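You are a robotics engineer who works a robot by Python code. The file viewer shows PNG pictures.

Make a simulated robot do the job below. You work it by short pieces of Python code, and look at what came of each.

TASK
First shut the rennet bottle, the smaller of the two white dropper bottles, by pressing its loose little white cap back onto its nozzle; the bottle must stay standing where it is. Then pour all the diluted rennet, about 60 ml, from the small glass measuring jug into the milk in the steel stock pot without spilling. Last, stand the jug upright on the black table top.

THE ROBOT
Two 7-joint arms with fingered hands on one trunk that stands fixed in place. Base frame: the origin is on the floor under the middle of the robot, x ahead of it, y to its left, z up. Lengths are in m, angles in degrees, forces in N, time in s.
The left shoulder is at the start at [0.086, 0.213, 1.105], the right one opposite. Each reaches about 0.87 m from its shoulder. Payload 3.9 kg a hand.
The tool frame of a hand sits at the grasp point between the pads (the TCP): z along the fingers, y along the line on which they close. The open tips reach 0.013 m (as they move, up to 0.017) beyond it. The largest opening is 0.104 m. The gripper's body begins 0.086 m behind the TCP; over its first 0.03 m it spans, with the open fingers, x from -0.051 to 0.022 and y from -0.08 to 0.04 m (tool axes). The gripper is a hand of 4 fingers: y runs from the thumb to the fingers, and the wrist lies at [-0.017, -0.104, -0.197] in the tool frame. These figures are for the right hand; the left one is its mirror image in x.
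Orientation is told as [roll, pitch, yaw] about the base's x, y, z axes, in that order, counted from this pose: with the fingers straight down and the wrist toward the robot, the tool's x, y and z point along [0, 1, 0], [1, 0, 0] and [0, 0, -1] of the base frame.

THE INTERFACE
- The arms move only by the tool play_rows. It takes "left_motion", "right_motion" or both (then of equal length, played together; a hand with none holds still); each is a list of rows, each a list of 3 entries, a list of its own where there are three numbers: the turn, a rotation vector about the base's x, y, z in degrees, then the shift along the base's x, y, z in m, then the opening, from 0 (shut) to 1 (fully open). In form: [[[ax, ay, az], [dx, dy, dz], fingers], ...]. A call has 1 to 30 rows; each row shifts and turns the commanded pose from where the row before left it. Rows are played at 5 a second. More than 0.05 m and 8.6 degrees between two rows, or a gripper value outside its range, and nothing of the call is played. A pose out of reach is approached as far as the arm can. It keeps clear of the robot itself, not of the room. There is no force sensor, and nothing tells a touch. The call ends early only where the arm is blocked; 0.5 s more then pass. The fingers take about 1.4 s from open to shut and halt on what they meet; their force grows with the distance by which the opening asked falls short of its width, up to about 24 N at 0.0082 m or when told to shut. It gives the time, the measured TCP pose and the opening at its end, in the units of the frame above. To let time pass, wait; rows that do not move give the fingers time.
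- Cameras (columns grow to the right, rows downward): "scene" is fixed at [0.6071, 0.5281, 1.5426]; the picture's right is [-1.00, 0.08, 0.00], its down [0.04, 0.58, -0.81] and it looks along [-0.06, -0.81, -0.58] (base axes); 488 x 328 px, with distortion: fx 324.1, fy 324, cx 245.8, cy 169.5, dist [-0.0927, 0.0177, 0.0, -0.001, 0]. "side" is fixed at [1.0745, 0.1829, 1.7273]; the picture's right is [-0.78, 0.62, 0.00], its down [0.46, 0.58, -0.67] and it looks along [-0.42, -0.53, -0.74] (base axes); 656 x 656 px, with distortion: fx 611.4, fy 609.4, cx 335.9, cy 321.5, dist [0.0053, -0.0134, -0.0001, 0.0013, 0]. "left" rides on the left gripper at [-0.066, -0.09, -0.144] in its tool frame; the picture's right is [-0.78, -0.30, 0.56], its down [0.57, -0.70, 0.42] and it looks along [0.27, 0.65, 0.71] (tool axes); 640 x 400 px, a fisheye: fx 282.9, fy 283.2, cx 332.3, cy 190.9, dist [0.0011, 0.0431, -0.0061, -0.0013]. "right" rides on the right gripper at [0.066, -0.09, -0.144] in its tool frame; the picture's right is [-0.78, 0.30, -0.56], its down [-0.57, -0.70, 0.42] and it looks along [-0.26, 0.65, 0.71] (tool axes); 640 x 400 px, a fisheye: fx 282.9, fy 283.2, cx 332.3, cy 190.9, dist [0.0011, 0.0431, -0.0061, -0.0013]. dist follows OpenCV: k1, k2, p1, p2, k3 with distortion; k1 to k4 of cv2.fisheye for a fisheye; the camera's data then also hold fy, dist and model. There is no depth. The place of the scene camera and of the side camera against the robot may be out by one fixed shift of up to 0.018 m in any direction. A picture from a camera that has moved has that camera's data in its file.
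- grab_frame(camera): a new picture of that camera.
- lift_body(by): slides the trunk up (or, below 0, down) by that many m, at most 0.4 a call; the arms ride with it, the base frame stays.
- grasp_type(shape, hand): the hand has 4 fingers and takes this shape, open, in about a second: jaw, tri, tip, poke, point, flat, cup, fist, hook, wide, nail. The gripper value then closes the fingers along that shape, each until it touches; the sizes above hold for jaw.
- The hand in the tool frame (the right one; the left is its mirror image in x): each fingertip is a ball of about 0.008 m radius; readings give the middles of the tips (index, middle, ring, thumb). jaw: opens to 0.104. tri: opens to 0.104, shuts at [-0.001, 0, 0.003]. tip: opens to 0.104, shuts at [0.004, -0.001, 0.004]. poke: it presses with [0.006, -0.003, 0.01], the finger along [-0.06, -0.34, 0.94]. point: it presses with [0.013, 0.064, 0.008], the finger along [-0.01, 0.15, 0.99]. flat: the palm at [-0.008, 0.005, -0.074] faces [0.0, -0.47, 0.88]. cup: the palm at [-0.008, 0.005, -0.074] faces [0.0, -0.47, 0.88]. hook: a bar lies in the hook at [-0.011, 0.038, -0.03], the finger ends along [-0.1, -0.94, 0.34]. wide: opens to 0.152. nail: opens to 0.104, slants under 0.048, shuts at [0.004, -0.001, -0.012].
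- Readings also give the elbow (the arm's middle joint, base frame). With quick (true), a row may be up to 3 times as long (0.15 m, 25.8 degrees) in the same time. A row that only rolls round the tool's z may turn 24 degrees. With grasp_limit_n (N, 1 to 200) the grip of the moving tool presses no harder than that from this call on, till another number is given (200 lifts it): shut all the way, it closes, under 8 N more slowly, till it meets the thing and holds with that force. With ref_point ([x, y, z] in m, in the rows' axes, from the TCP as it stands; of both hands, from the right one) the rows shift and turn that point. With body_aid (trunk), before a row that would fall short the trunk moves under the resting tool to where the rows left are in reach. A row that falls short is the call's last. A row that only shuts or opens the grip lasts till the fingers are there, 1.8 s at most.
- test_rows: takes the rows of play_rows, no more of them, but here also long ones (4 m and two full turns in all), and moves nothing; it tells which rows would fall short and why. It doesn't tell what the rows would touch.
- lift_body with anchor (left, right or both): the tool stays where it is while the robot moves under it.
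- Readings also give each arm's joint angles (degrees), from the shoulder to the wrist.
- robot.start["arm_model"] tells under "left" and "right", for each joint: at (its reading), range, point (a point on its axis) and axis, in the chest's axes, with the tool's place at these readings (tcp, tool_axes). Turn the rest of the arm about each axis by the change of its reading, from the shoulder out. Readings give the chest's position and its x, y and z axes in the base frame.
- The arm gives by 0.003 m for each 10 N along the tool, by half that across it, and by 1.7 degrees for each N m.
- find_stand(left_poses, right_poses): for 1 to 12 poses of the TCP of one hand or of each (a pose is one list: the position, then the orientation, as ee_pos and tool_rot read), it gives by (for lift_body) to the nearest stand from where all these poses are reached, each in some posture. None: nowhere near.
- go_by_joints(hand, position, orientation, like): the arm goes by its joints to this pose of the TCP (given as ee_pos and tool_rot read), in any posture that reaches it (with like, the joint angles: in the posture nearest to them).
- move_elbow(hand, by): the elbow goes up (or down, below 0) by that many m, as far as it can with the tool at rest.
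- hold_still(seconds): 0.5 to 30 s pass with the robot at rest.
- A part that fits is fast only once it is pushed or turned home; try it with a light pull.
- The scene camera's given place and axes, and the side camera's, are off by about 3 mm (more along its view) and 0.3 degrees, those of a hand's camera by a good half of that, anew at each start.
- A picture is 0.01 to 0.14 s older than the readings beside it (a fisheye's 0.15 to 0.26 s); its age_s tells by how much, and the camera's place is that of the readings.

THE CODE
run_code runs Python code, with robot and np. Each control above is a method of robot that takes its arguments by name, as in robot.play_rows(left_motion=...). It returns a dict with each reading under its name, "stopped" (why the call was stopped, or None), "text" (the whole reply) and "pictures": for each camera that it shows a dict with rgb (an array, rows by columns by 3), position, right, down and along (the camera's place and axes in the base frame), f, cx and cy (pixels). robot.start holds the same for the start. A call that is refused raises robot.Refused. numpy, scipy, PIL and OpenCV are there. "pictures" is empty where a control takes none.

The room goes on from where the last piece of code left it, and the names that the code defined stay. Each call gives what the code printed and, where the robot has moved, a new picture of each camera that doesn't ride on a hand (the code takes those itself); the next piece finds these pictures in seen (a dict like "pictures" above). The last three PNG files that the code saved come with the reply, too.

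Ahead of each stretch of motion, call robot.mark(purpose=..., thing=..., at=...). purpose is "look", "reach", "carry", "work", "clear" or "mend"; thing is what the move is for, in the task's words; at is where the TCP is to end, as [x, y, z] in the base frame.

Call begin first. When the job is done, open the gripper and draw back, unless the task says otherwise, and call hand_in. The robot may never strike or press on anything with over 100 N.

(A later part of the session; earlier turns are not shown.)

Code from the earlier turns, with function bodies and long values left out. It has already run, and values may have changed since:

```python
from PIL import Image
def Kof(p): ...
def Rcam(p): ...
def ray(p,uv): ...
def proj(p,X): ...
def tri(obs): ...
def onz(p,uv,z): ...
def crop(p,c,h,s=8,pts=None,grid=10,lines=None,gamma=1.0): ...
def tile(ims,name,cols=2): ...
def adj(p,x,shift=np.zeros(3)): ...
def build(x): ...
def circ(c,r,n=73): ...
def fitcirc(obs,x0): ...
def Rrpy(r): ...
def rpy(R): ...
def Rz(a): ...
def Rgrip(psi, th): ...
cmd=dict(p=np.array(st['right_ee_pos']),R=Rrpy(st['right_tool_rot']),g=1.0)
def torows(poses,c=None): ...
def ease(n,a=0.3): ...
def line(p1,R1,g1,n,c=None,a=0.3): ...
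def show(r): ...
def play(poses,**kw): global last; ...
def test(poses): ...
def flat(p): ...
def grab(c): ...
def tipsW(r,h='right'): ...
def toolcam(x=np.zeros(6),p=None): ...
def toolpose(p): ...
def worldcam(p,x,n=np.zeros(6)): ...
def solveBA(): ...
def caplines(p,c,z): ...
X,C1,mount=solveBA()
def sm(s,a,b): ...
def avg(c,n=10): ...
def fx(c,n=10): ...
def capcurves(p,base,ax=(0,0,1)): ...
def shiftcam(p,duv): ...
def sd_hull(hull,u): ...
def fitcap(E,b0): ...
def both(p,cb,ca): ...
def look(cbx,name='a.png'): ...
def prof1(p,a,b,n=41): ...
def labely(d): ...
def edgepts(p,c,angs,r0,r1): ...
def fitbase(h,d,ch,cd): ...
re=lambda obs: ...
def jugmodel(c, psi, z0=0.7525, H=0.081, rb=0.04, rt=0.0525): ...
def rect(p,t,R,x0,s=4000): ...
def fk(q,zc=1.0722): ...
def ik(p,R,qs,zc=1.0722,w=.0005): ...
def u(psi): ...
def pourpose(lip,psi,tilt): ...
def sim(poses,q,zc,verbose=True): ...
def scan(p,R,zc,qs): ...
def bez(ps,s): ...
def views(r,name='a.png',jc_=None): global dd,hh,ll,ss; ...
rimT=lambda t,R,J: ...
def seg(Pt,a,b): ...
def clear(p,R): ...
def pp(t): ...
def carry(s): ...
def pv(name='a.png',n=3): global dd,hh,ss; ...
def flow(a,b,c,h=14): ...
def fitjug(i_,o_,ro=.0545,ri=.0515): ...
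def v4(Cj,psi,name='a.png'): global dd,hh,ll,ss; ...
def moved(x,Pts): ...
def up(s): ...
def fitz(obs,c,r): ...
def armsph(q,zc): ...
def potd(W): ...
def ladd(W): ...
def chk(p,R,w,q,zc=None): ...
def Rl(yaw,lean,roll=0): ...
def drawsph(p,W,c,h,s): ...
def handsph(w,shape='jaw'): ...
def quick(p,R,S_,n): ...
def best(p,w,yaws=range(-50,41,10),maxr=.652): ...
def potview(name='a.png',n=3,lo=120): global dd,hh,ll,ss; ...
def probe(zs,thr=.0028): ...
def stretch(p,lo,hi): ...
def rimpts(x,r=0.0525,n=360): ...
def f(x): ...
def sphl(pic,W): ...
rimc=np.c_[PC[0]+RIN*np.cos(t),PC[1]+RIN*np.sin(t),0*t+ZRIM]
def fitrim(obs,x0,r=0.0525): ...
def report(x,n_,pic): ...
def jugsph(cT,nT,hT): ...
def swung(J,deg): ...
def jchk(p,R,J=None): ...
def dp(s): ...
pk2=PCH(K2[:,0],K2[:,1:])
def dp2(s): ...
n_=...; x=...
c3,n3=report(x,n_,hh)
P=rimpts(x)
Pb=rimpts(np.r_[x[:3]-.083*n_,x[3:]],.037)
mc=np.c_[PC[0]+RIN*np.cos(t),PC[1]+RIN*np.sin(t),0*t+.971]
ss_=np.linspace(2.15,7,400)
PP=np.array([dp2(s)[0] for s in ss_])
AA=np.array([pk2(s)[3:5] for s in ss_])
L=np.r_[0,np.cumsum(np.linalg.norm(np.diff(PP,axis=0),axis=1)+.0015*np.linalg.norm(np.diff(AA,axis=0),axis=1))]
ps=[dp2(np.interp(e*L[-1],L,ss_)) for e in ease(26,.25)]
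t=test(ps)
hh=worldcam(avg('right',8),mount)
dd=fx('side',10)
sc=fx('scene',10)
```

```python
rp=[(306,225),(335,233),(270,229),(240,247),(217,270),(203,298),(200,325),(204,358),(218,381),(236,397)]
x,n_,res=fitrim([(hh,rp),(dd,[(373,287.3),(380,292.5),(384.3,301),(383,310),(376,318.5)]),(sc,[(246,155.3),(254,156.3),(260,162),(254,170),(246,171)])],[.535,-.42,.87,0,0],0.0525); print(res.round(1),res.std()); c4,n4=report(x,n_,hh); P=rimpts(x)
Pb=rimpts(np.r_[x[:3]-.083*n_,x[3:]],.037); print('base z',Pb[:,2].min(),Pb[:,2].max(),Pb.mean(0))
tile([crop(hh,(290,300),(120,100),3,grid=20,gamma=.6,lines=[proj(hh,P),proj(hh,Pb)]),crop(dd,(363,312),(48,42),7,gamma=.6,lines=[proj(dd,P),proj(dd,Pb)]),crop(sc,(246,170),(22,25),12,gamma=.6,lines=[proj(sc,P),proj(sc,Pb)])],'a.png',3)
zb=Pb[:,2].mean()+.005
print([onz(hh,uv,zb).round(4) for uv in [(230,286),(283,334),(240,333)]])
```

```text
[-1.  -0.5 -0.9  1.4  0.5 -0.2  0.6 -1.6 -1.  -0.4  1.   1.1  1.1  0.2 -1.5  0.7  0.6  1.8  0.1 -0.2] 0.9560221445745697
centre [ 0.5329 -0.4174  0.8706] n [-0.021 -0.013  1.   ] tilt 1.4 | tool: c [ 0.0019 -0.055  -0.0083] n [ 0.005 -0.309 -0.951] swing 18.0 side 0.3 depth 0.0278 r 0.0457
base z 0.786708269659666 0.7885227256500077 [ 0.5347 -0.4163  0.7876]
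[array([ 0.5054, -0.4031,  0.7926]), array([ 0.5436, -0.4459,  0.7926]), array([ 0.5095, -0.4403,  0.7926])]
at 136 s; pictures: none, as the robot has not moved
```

```python
Rs=Rl(55,-18,0)
robot.mark(purpose='carry',thing='glass measuring jug',at=[.569,-.38,.807])
ps=line([.569,-.38,.813],Rs,0,6)
c=dict(p=ps[-1][0],R=Rs,g=0); ps+=line([.569,-.38,.807],Rs,0,4,c=c)
r45=play(ps); grab('right')
hh=worldcam(avg('right',4),mount); dd=fx('side',6); sc=fx('scene',6)
tt,RR=toolpose(hh); print(tt-cmd['p'])
cw=tt+RR@c4; nw=RR@n4; xx=np.r_[cw,-nw[1],nw[0]]; P=rimpts(xx); Pb=rimpts(np.r_[cw-.083*nw,xx[3:]],.037); print(cw,nw,Pb[:,2].min())
crop(hh,(290,300),(120,100),6,grid=20,gamma=.6,lines=[proj(hh,P),proj(hh,Pb)]).save('a.png')
tile([crop(dd,proj(dd,cw-[0,0,.03]),(48,42),9,gamma=.6,lines=[proj(dd,P),proj(dd,Pb)]),crop(sc,proj(sc,cw-[0,0,.03]),(28,27),14,gamma=.6,lines=[proj(sc,P),proj(sc,Pb)])],'b.png',2)
```

```text
t 138.6 stopped None pos [0.5679, -0.3789, 0.8099] rot [0.1, 18.0, 55.3] w 0.0002 cmd [ 0.569 -0.38   0.807] [ 0. 18. 55.]
 tips [[0.0059, 0.0026, 0.0035], [-0.0104, 0.0042, 0.003], [-0.0297, -0.0035, -0.0643], [-0.0012, -0.0082, 0.003]] 
 q [42.4, 72.7, -52.7, 89.4, 92.1, -62.0, -35.0] elbow [0.2188, -0.4742, 1.1161] chest [0.0002, -0.0012, 1.1625]
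[-0.0018  0.0022  0.0048]
[ 0.5372 -0.4176  0.8364] [-0.0073 -0.001   1.    ] 0.7531771591246933
at 139 s; pictures: scene, side, a.png, b.png
```

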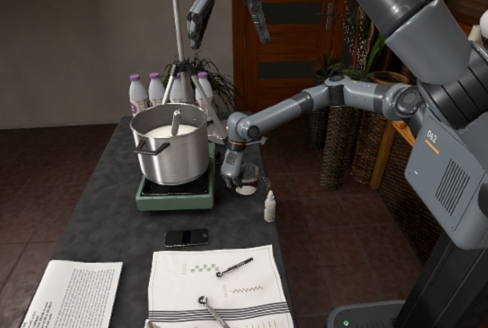

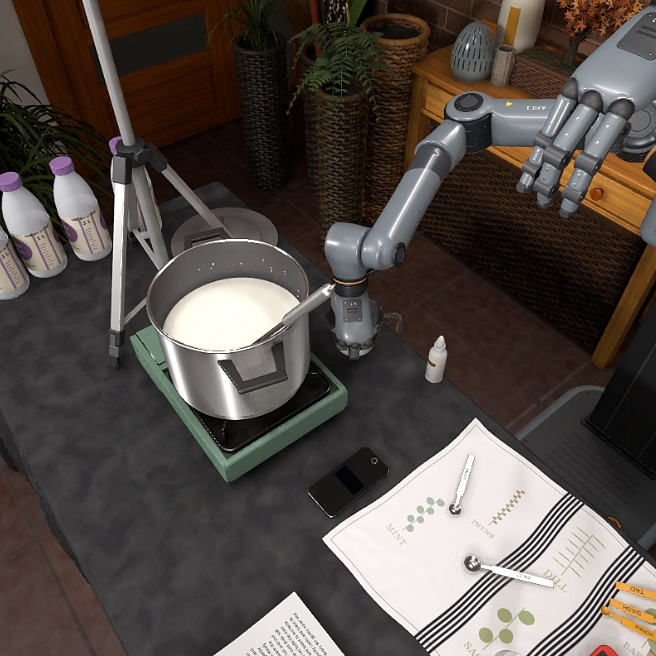

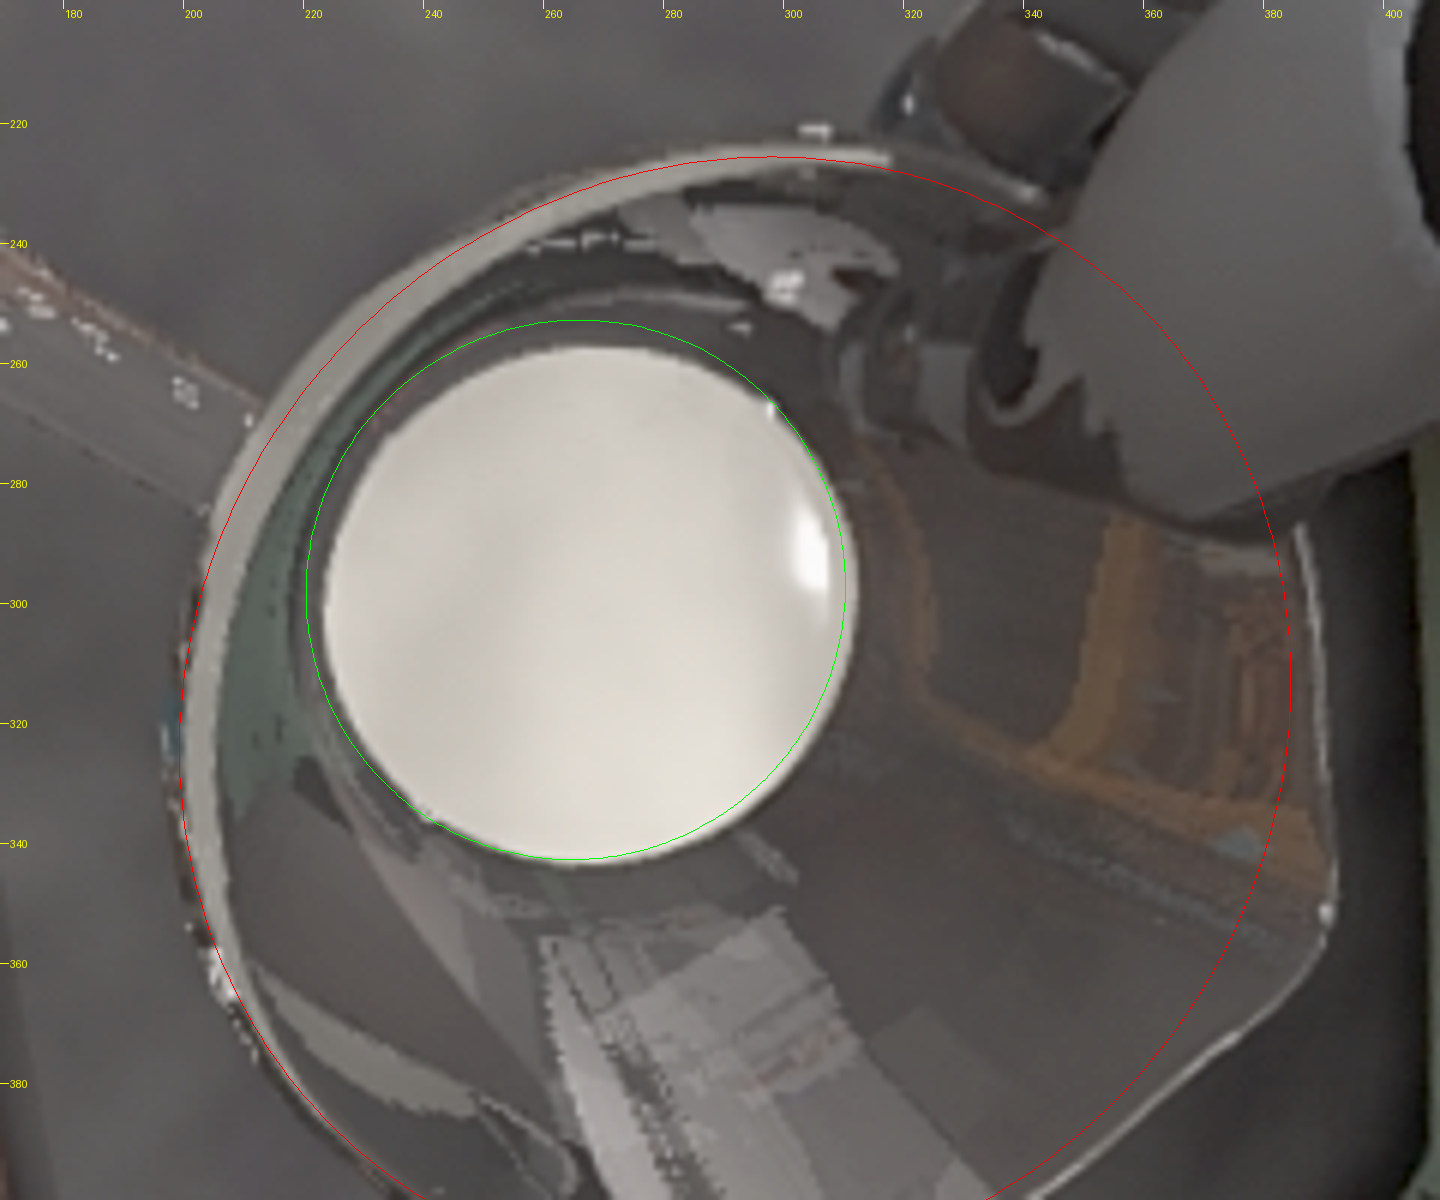

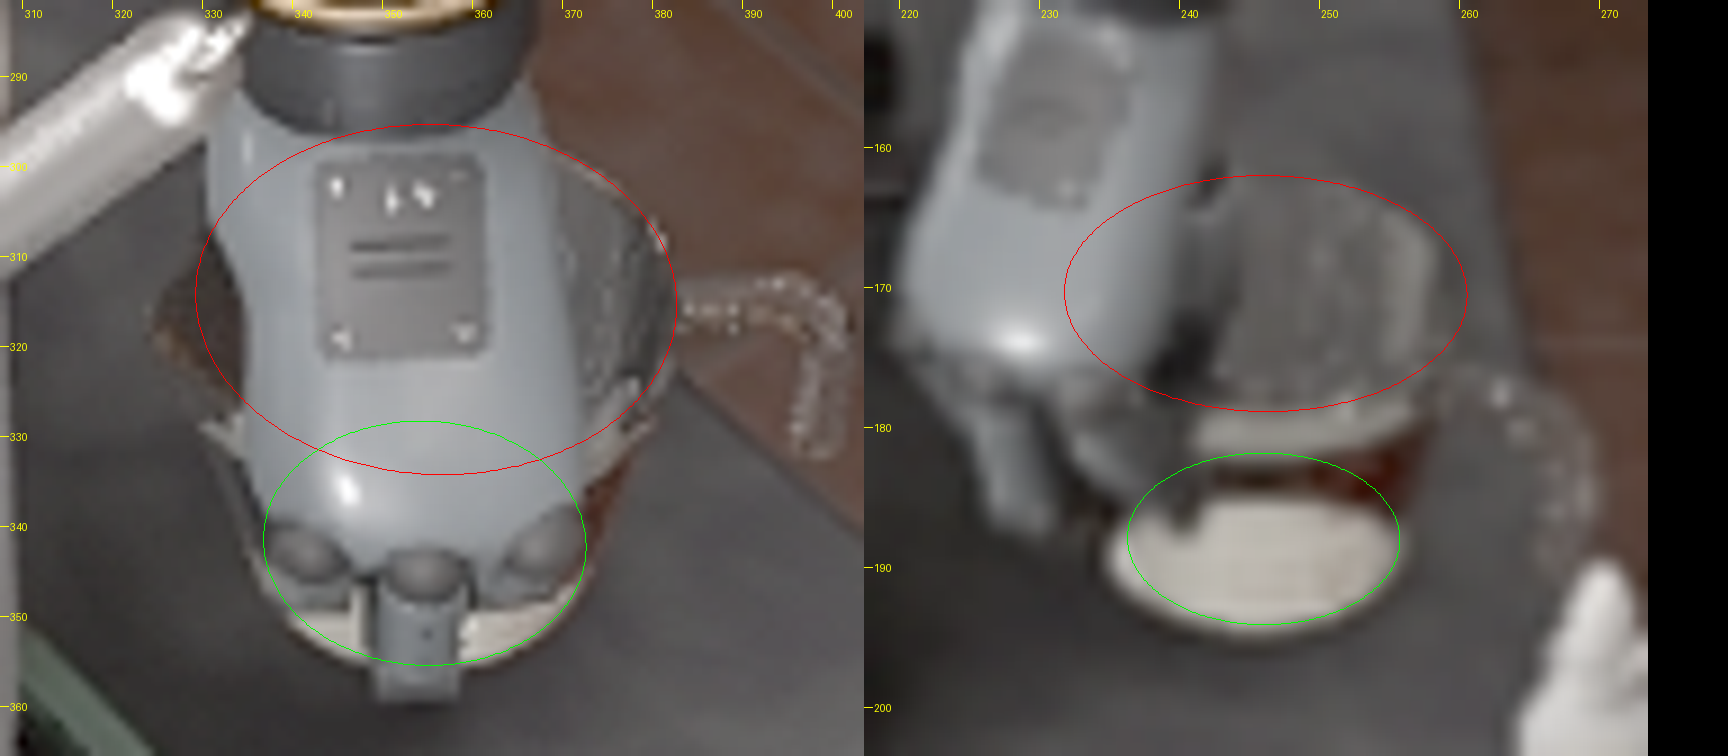

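```python
robot.mark(purpose='clear',thing='glass measuring jug',at=[.54,-.385,.99])
p=np.array([.5685,-.3795,.809])
ps=[(p,Rs,.08),(p,Rs,.2),(p,Rs,.32),(p,Rs,.38),(p+[0,0,.003],Rs,.38),(p+[0,0,.012],Rs,.38),(p+[0,0,.028],Rs,.38),(p+[0,0,.05],Rs,.38)]
c=dict(p=ps[-1][0],R=Rs,g=.38)
ps+=[(c['p']+(np.array([.52,-.39,1.0])-c['p'])*np.array([s*s,s*s,s]),Rl(55-15*s,-18+14*s,0),.38+.35*s) for s in (.2,.42,.63,.8,.92,.98,1)]
q=np.array(r45['right_joint angles'])
for p_,R_,g__ in ps[3::2]:
    S2,n2_=handsph(.008+.052*g__); W=np.c_[p_+S2[:,:3]@R_.T,S2[:,3]]; print(p_.round(3),(W[:,0]+W[:,3]).max().round(3),potd(W).min().round(3))
t=test(ps)
if 'short' not in t['text']:
    r46=play(ps); grab('right')
    hh=worldcam(avg('right',4),mount); dd=fx('side',8); sc=fx('scene',8)
    Image.fromarray(hh['rgb']).resize((1440,900),Image.LANCZOS).save('a.png')
    P=rimpts(np.array([.537,-.4176,.834,0,0])); Pb=rimpts(np.array([.537,-.4176,.751,0,0]),.037)
    tile([crop(dd,(385,345),(75,60),6,grid=20,gamma=.7,lines=[proj(dd,P),proj(dd,Pb)]),crop(sc,(255,190),(36,36),10,gamma=.7,lines=[proj(sc,P),proj(sc,Pb)])],'b.png',2)
```

```text
[ 0.568 -0.38   0.809] 0.644 0.04
[ 0.568 -0.38   0.821] 0.644 0.04
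[ 0.568 -0.38   0.859] 0.644 0.04
[ 0.56  -0.381  0.918] 0.639 0.043
[ 0.537 -0.386  0.972] 0.619 0.058
[ 0.522 -0.39   0.997] 0.604 0.07
every row is in reach
right fingertips at the last pose, as now bent (base frame): [[0.516, -0.382, 0.997], [0.529, -0.395, 0.998], [0.538, -0.412, 1.066], [0.513, -0.396, 0.999]]
t 144.1 stopped None pos [0.5186, -0.3884, 1.0018] rot [-0.2, 4.1, 39.9] w 0.0783 cmd [ 0.52 -0.39  1.  ] [-0.  4. 40.]
 tips [[0.0108, 0.0454, 0.0045], [-0.0109, 0.0468, 0.0037], [-0.0301, -0.007, -0.0534], [-0.0005, -0.0464, 0.0029]] 
 q [34.6, 106.8, -34.9, 112.1, 118.0, -52.6, -23.5] elbow [0.1154, -0.4971, 1.2498] chest [0.0001, -0.0011, 1.1624]
at 144 s; pictures: scene, side, a.png, b.png
```

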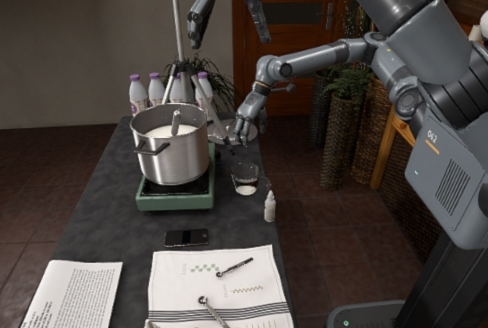

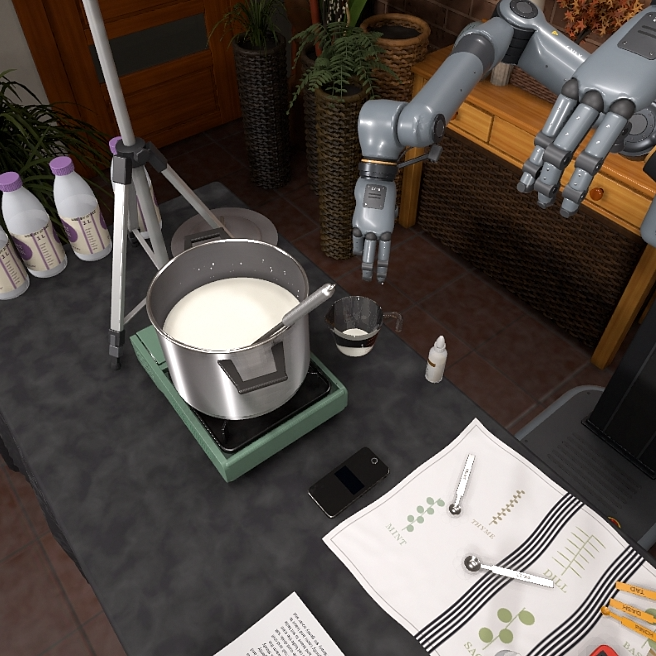

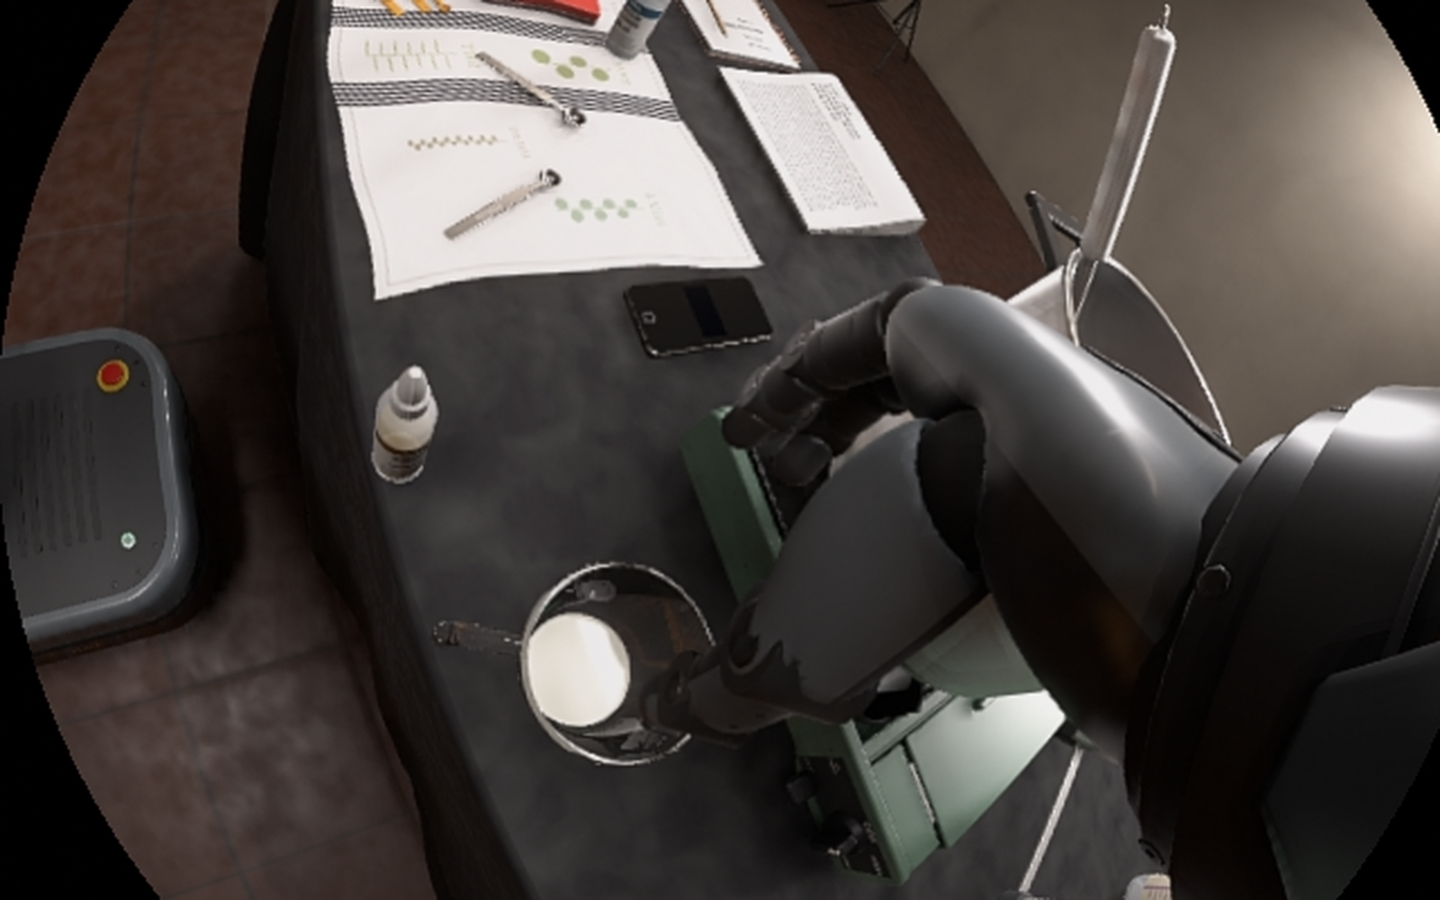

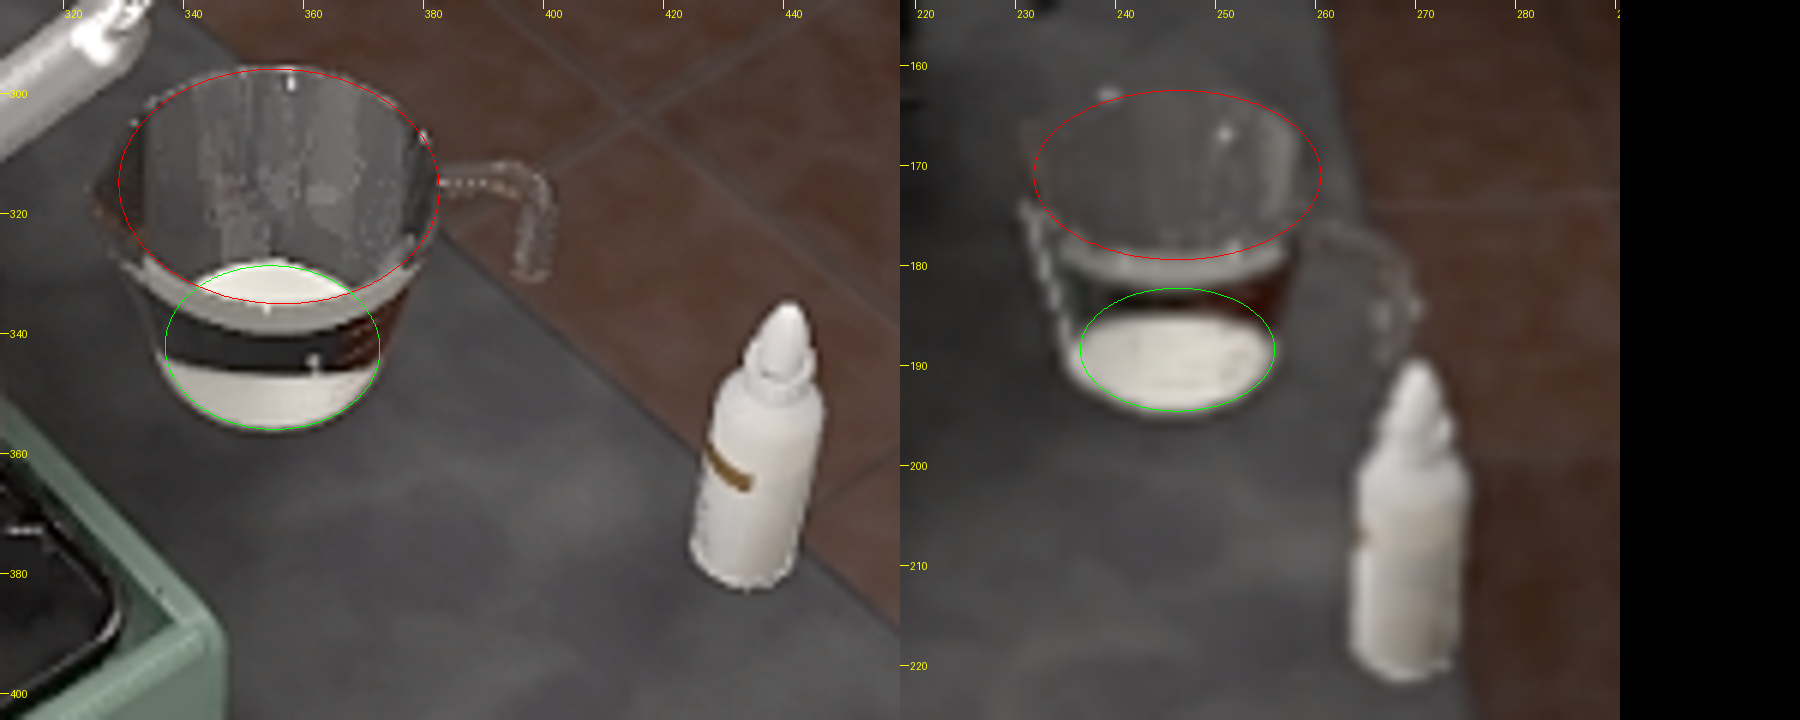

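```python
st=robot.start['pictures']
a=st['side']['rgb']; b=dd['rgb']
Image.fromarray(np.hstack([a[130:560,0:520],b[130:560,0:520]])).resize((1872,774),Image.LANCZOS).save('a.png')
a=st['scene']['rgb']; b=sc['rgb']
Image.fromarray(np.hstack([a[50:328,60:330],b[50:328,60:330]])).resize((1782,917),Image.LANCZOS).save('b.png')
```

```text
at 144 s; pictures: a.png, b.png
```

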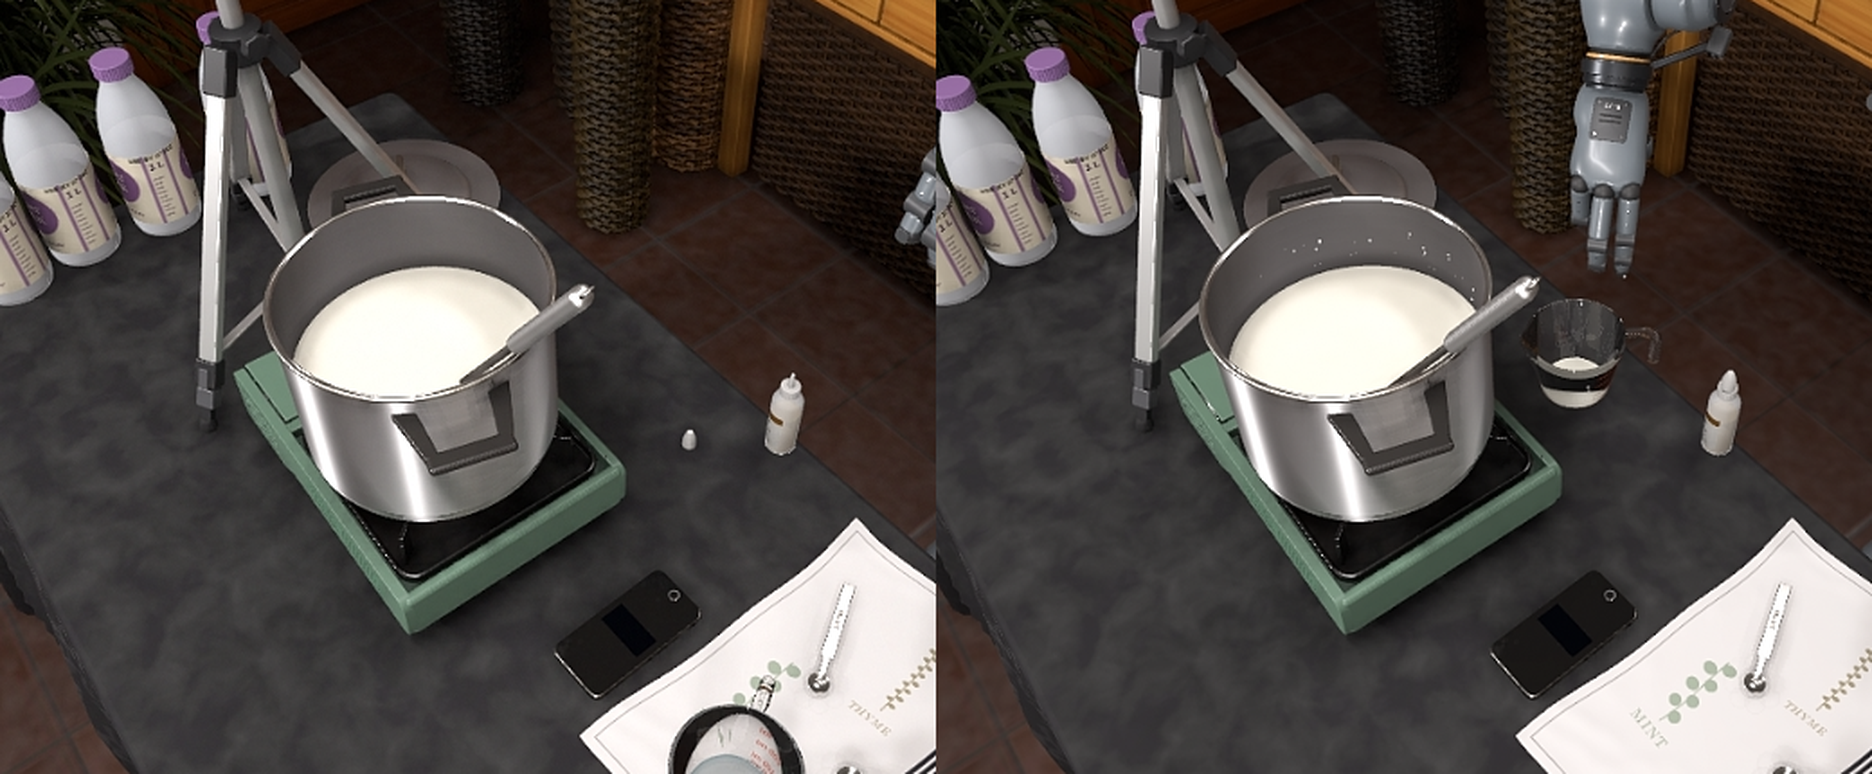

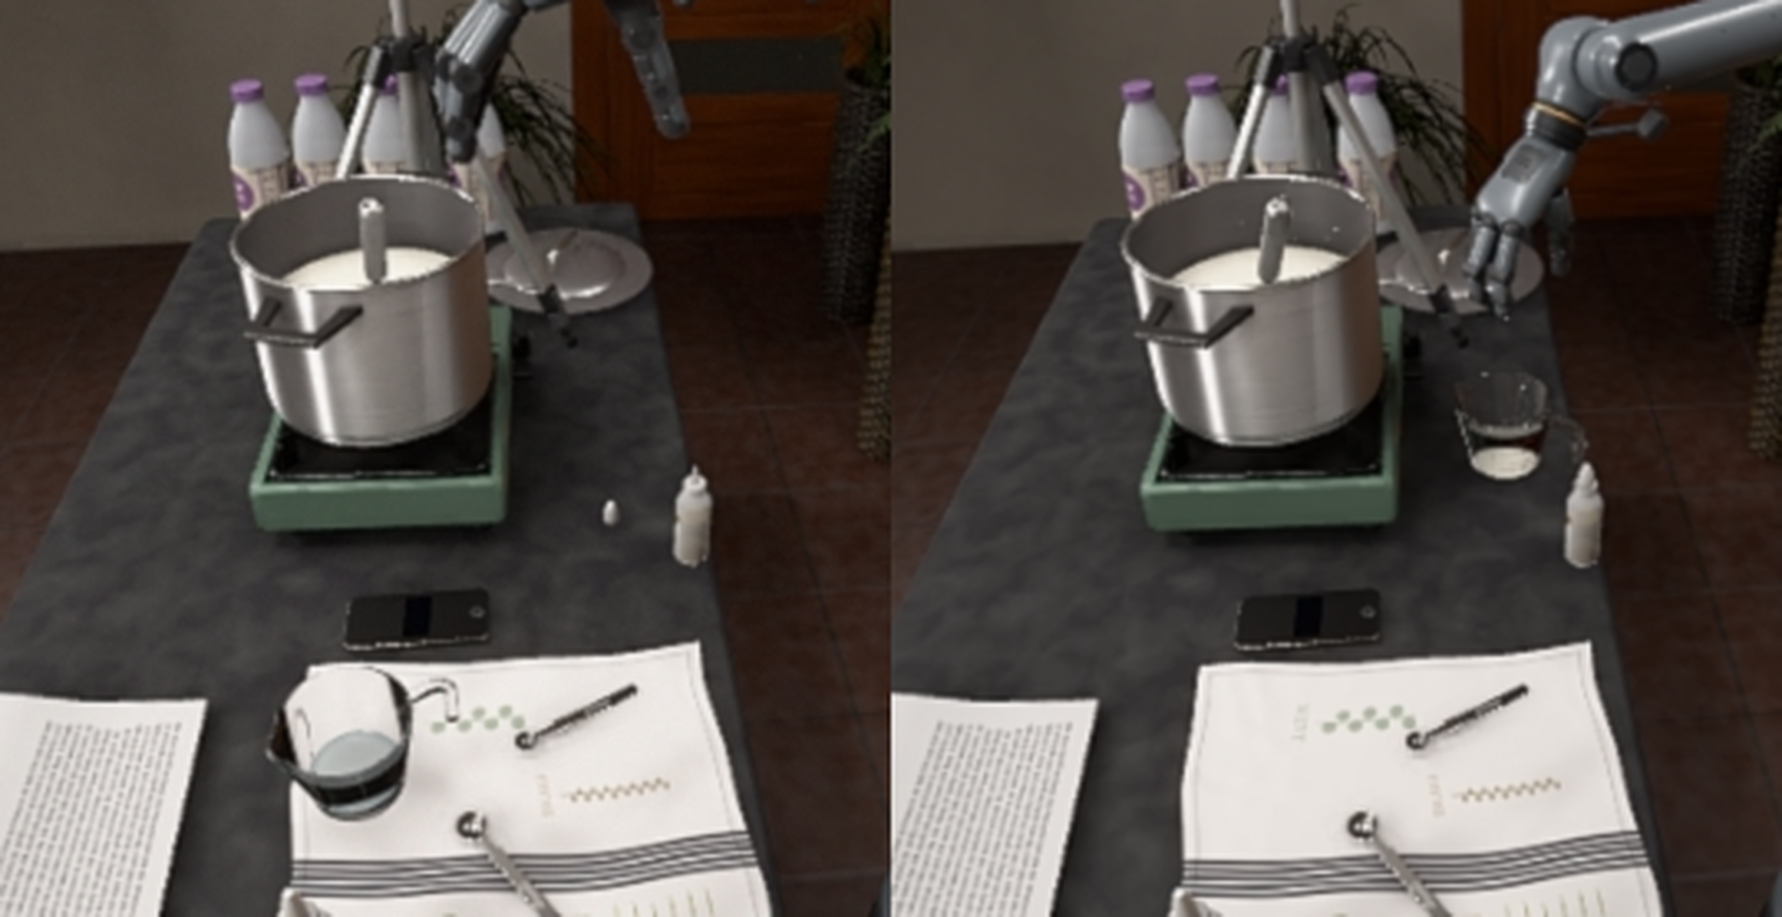

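```python
s0=dict(dd); s0['rgb']=st['side']['rgb']
tile([crop(s0,(165,360),(40,40),10,grid=20),crop(dd,(165,360),(40,40),10,grid=20)],'a.png',2)
d=np.abs(dd['rgb'].astype(int)-st['side']['rgb'].astype(int)).max(2)
Image.fromarray(np.clip(d*4,0,255).astype(np.uint8)).resize((1312,1312),Image.NEAREST).save('b.png')
```

```text
at 144 s; pictures: a.png, b.png
```

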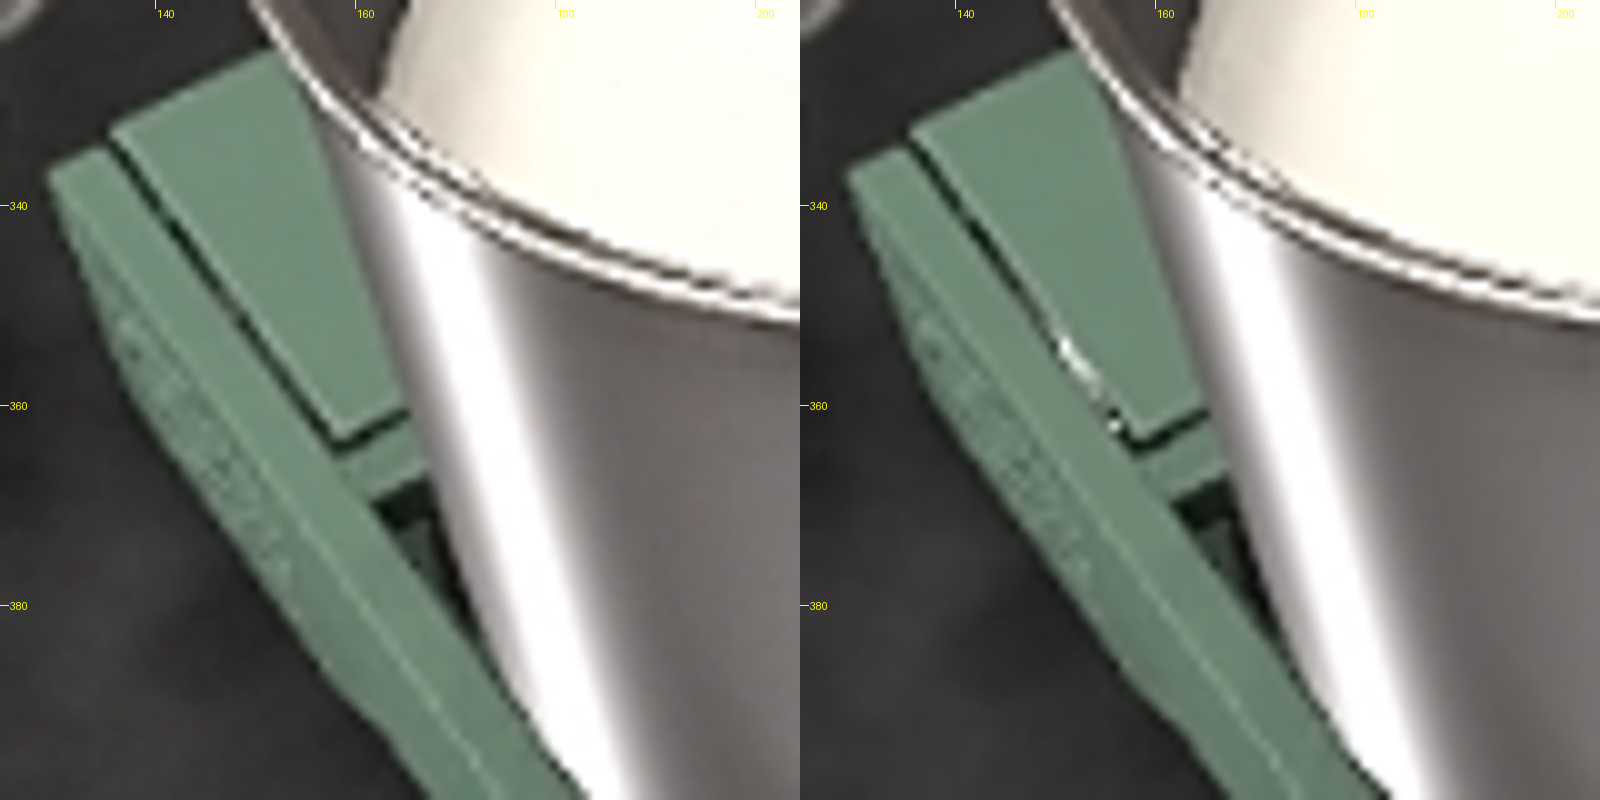

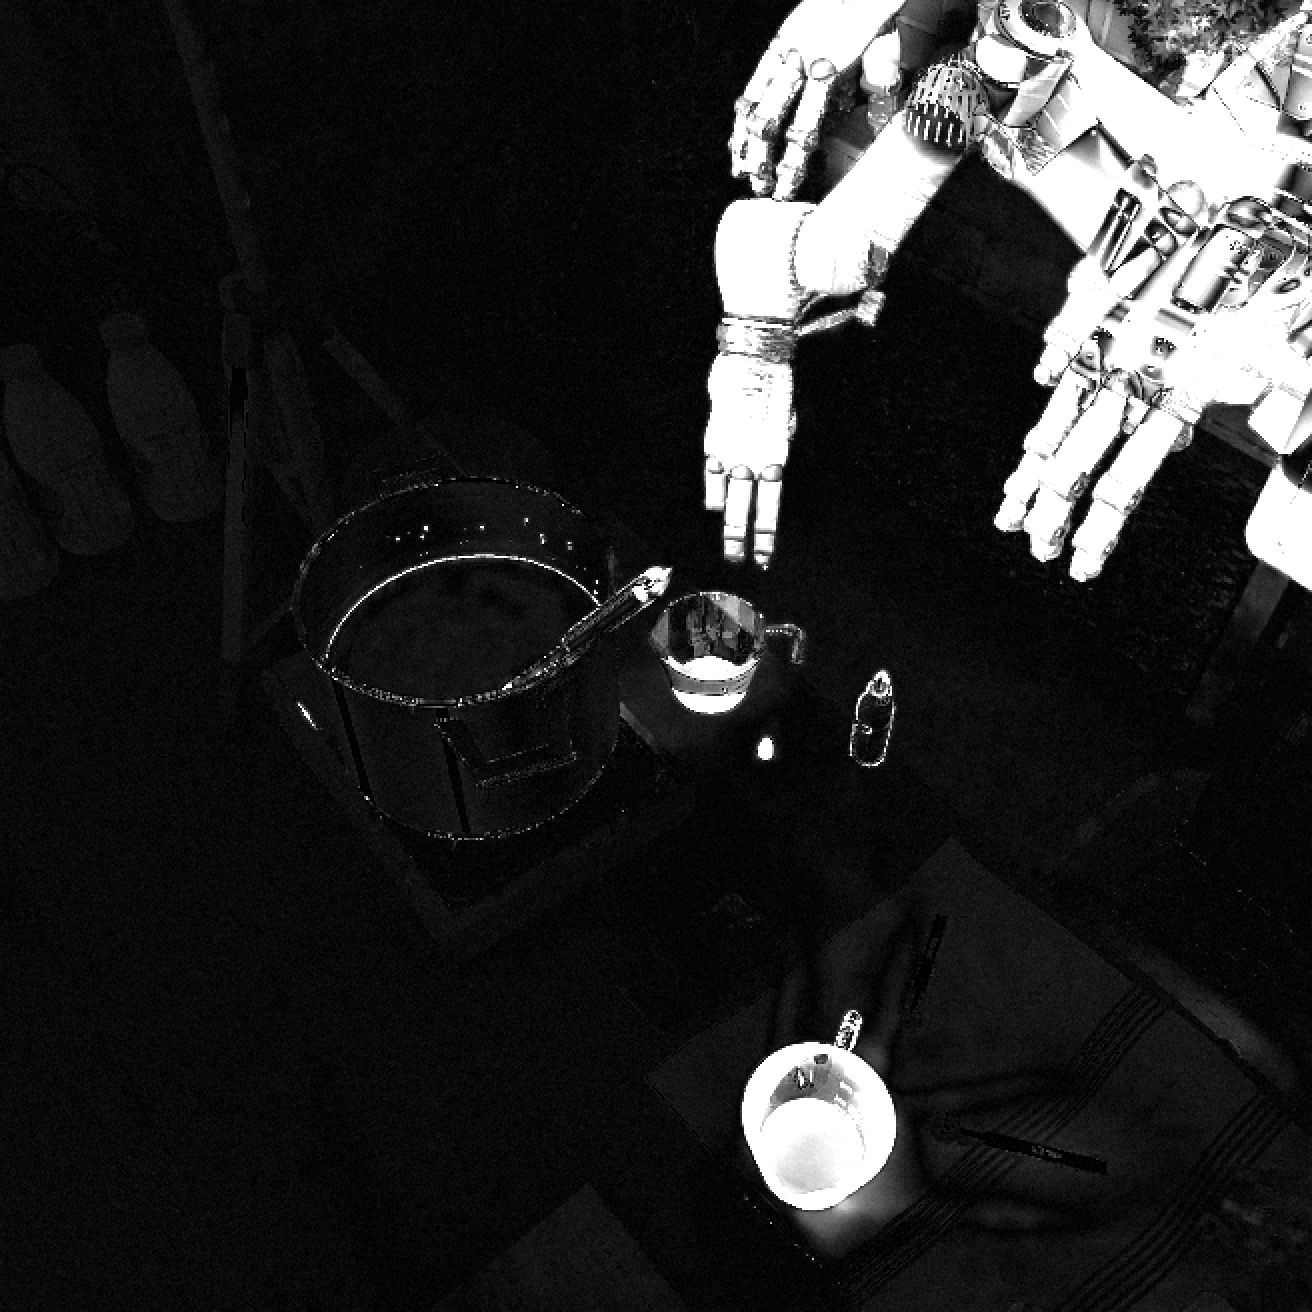

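Request:
hand_in()

```text
Handed in.
```

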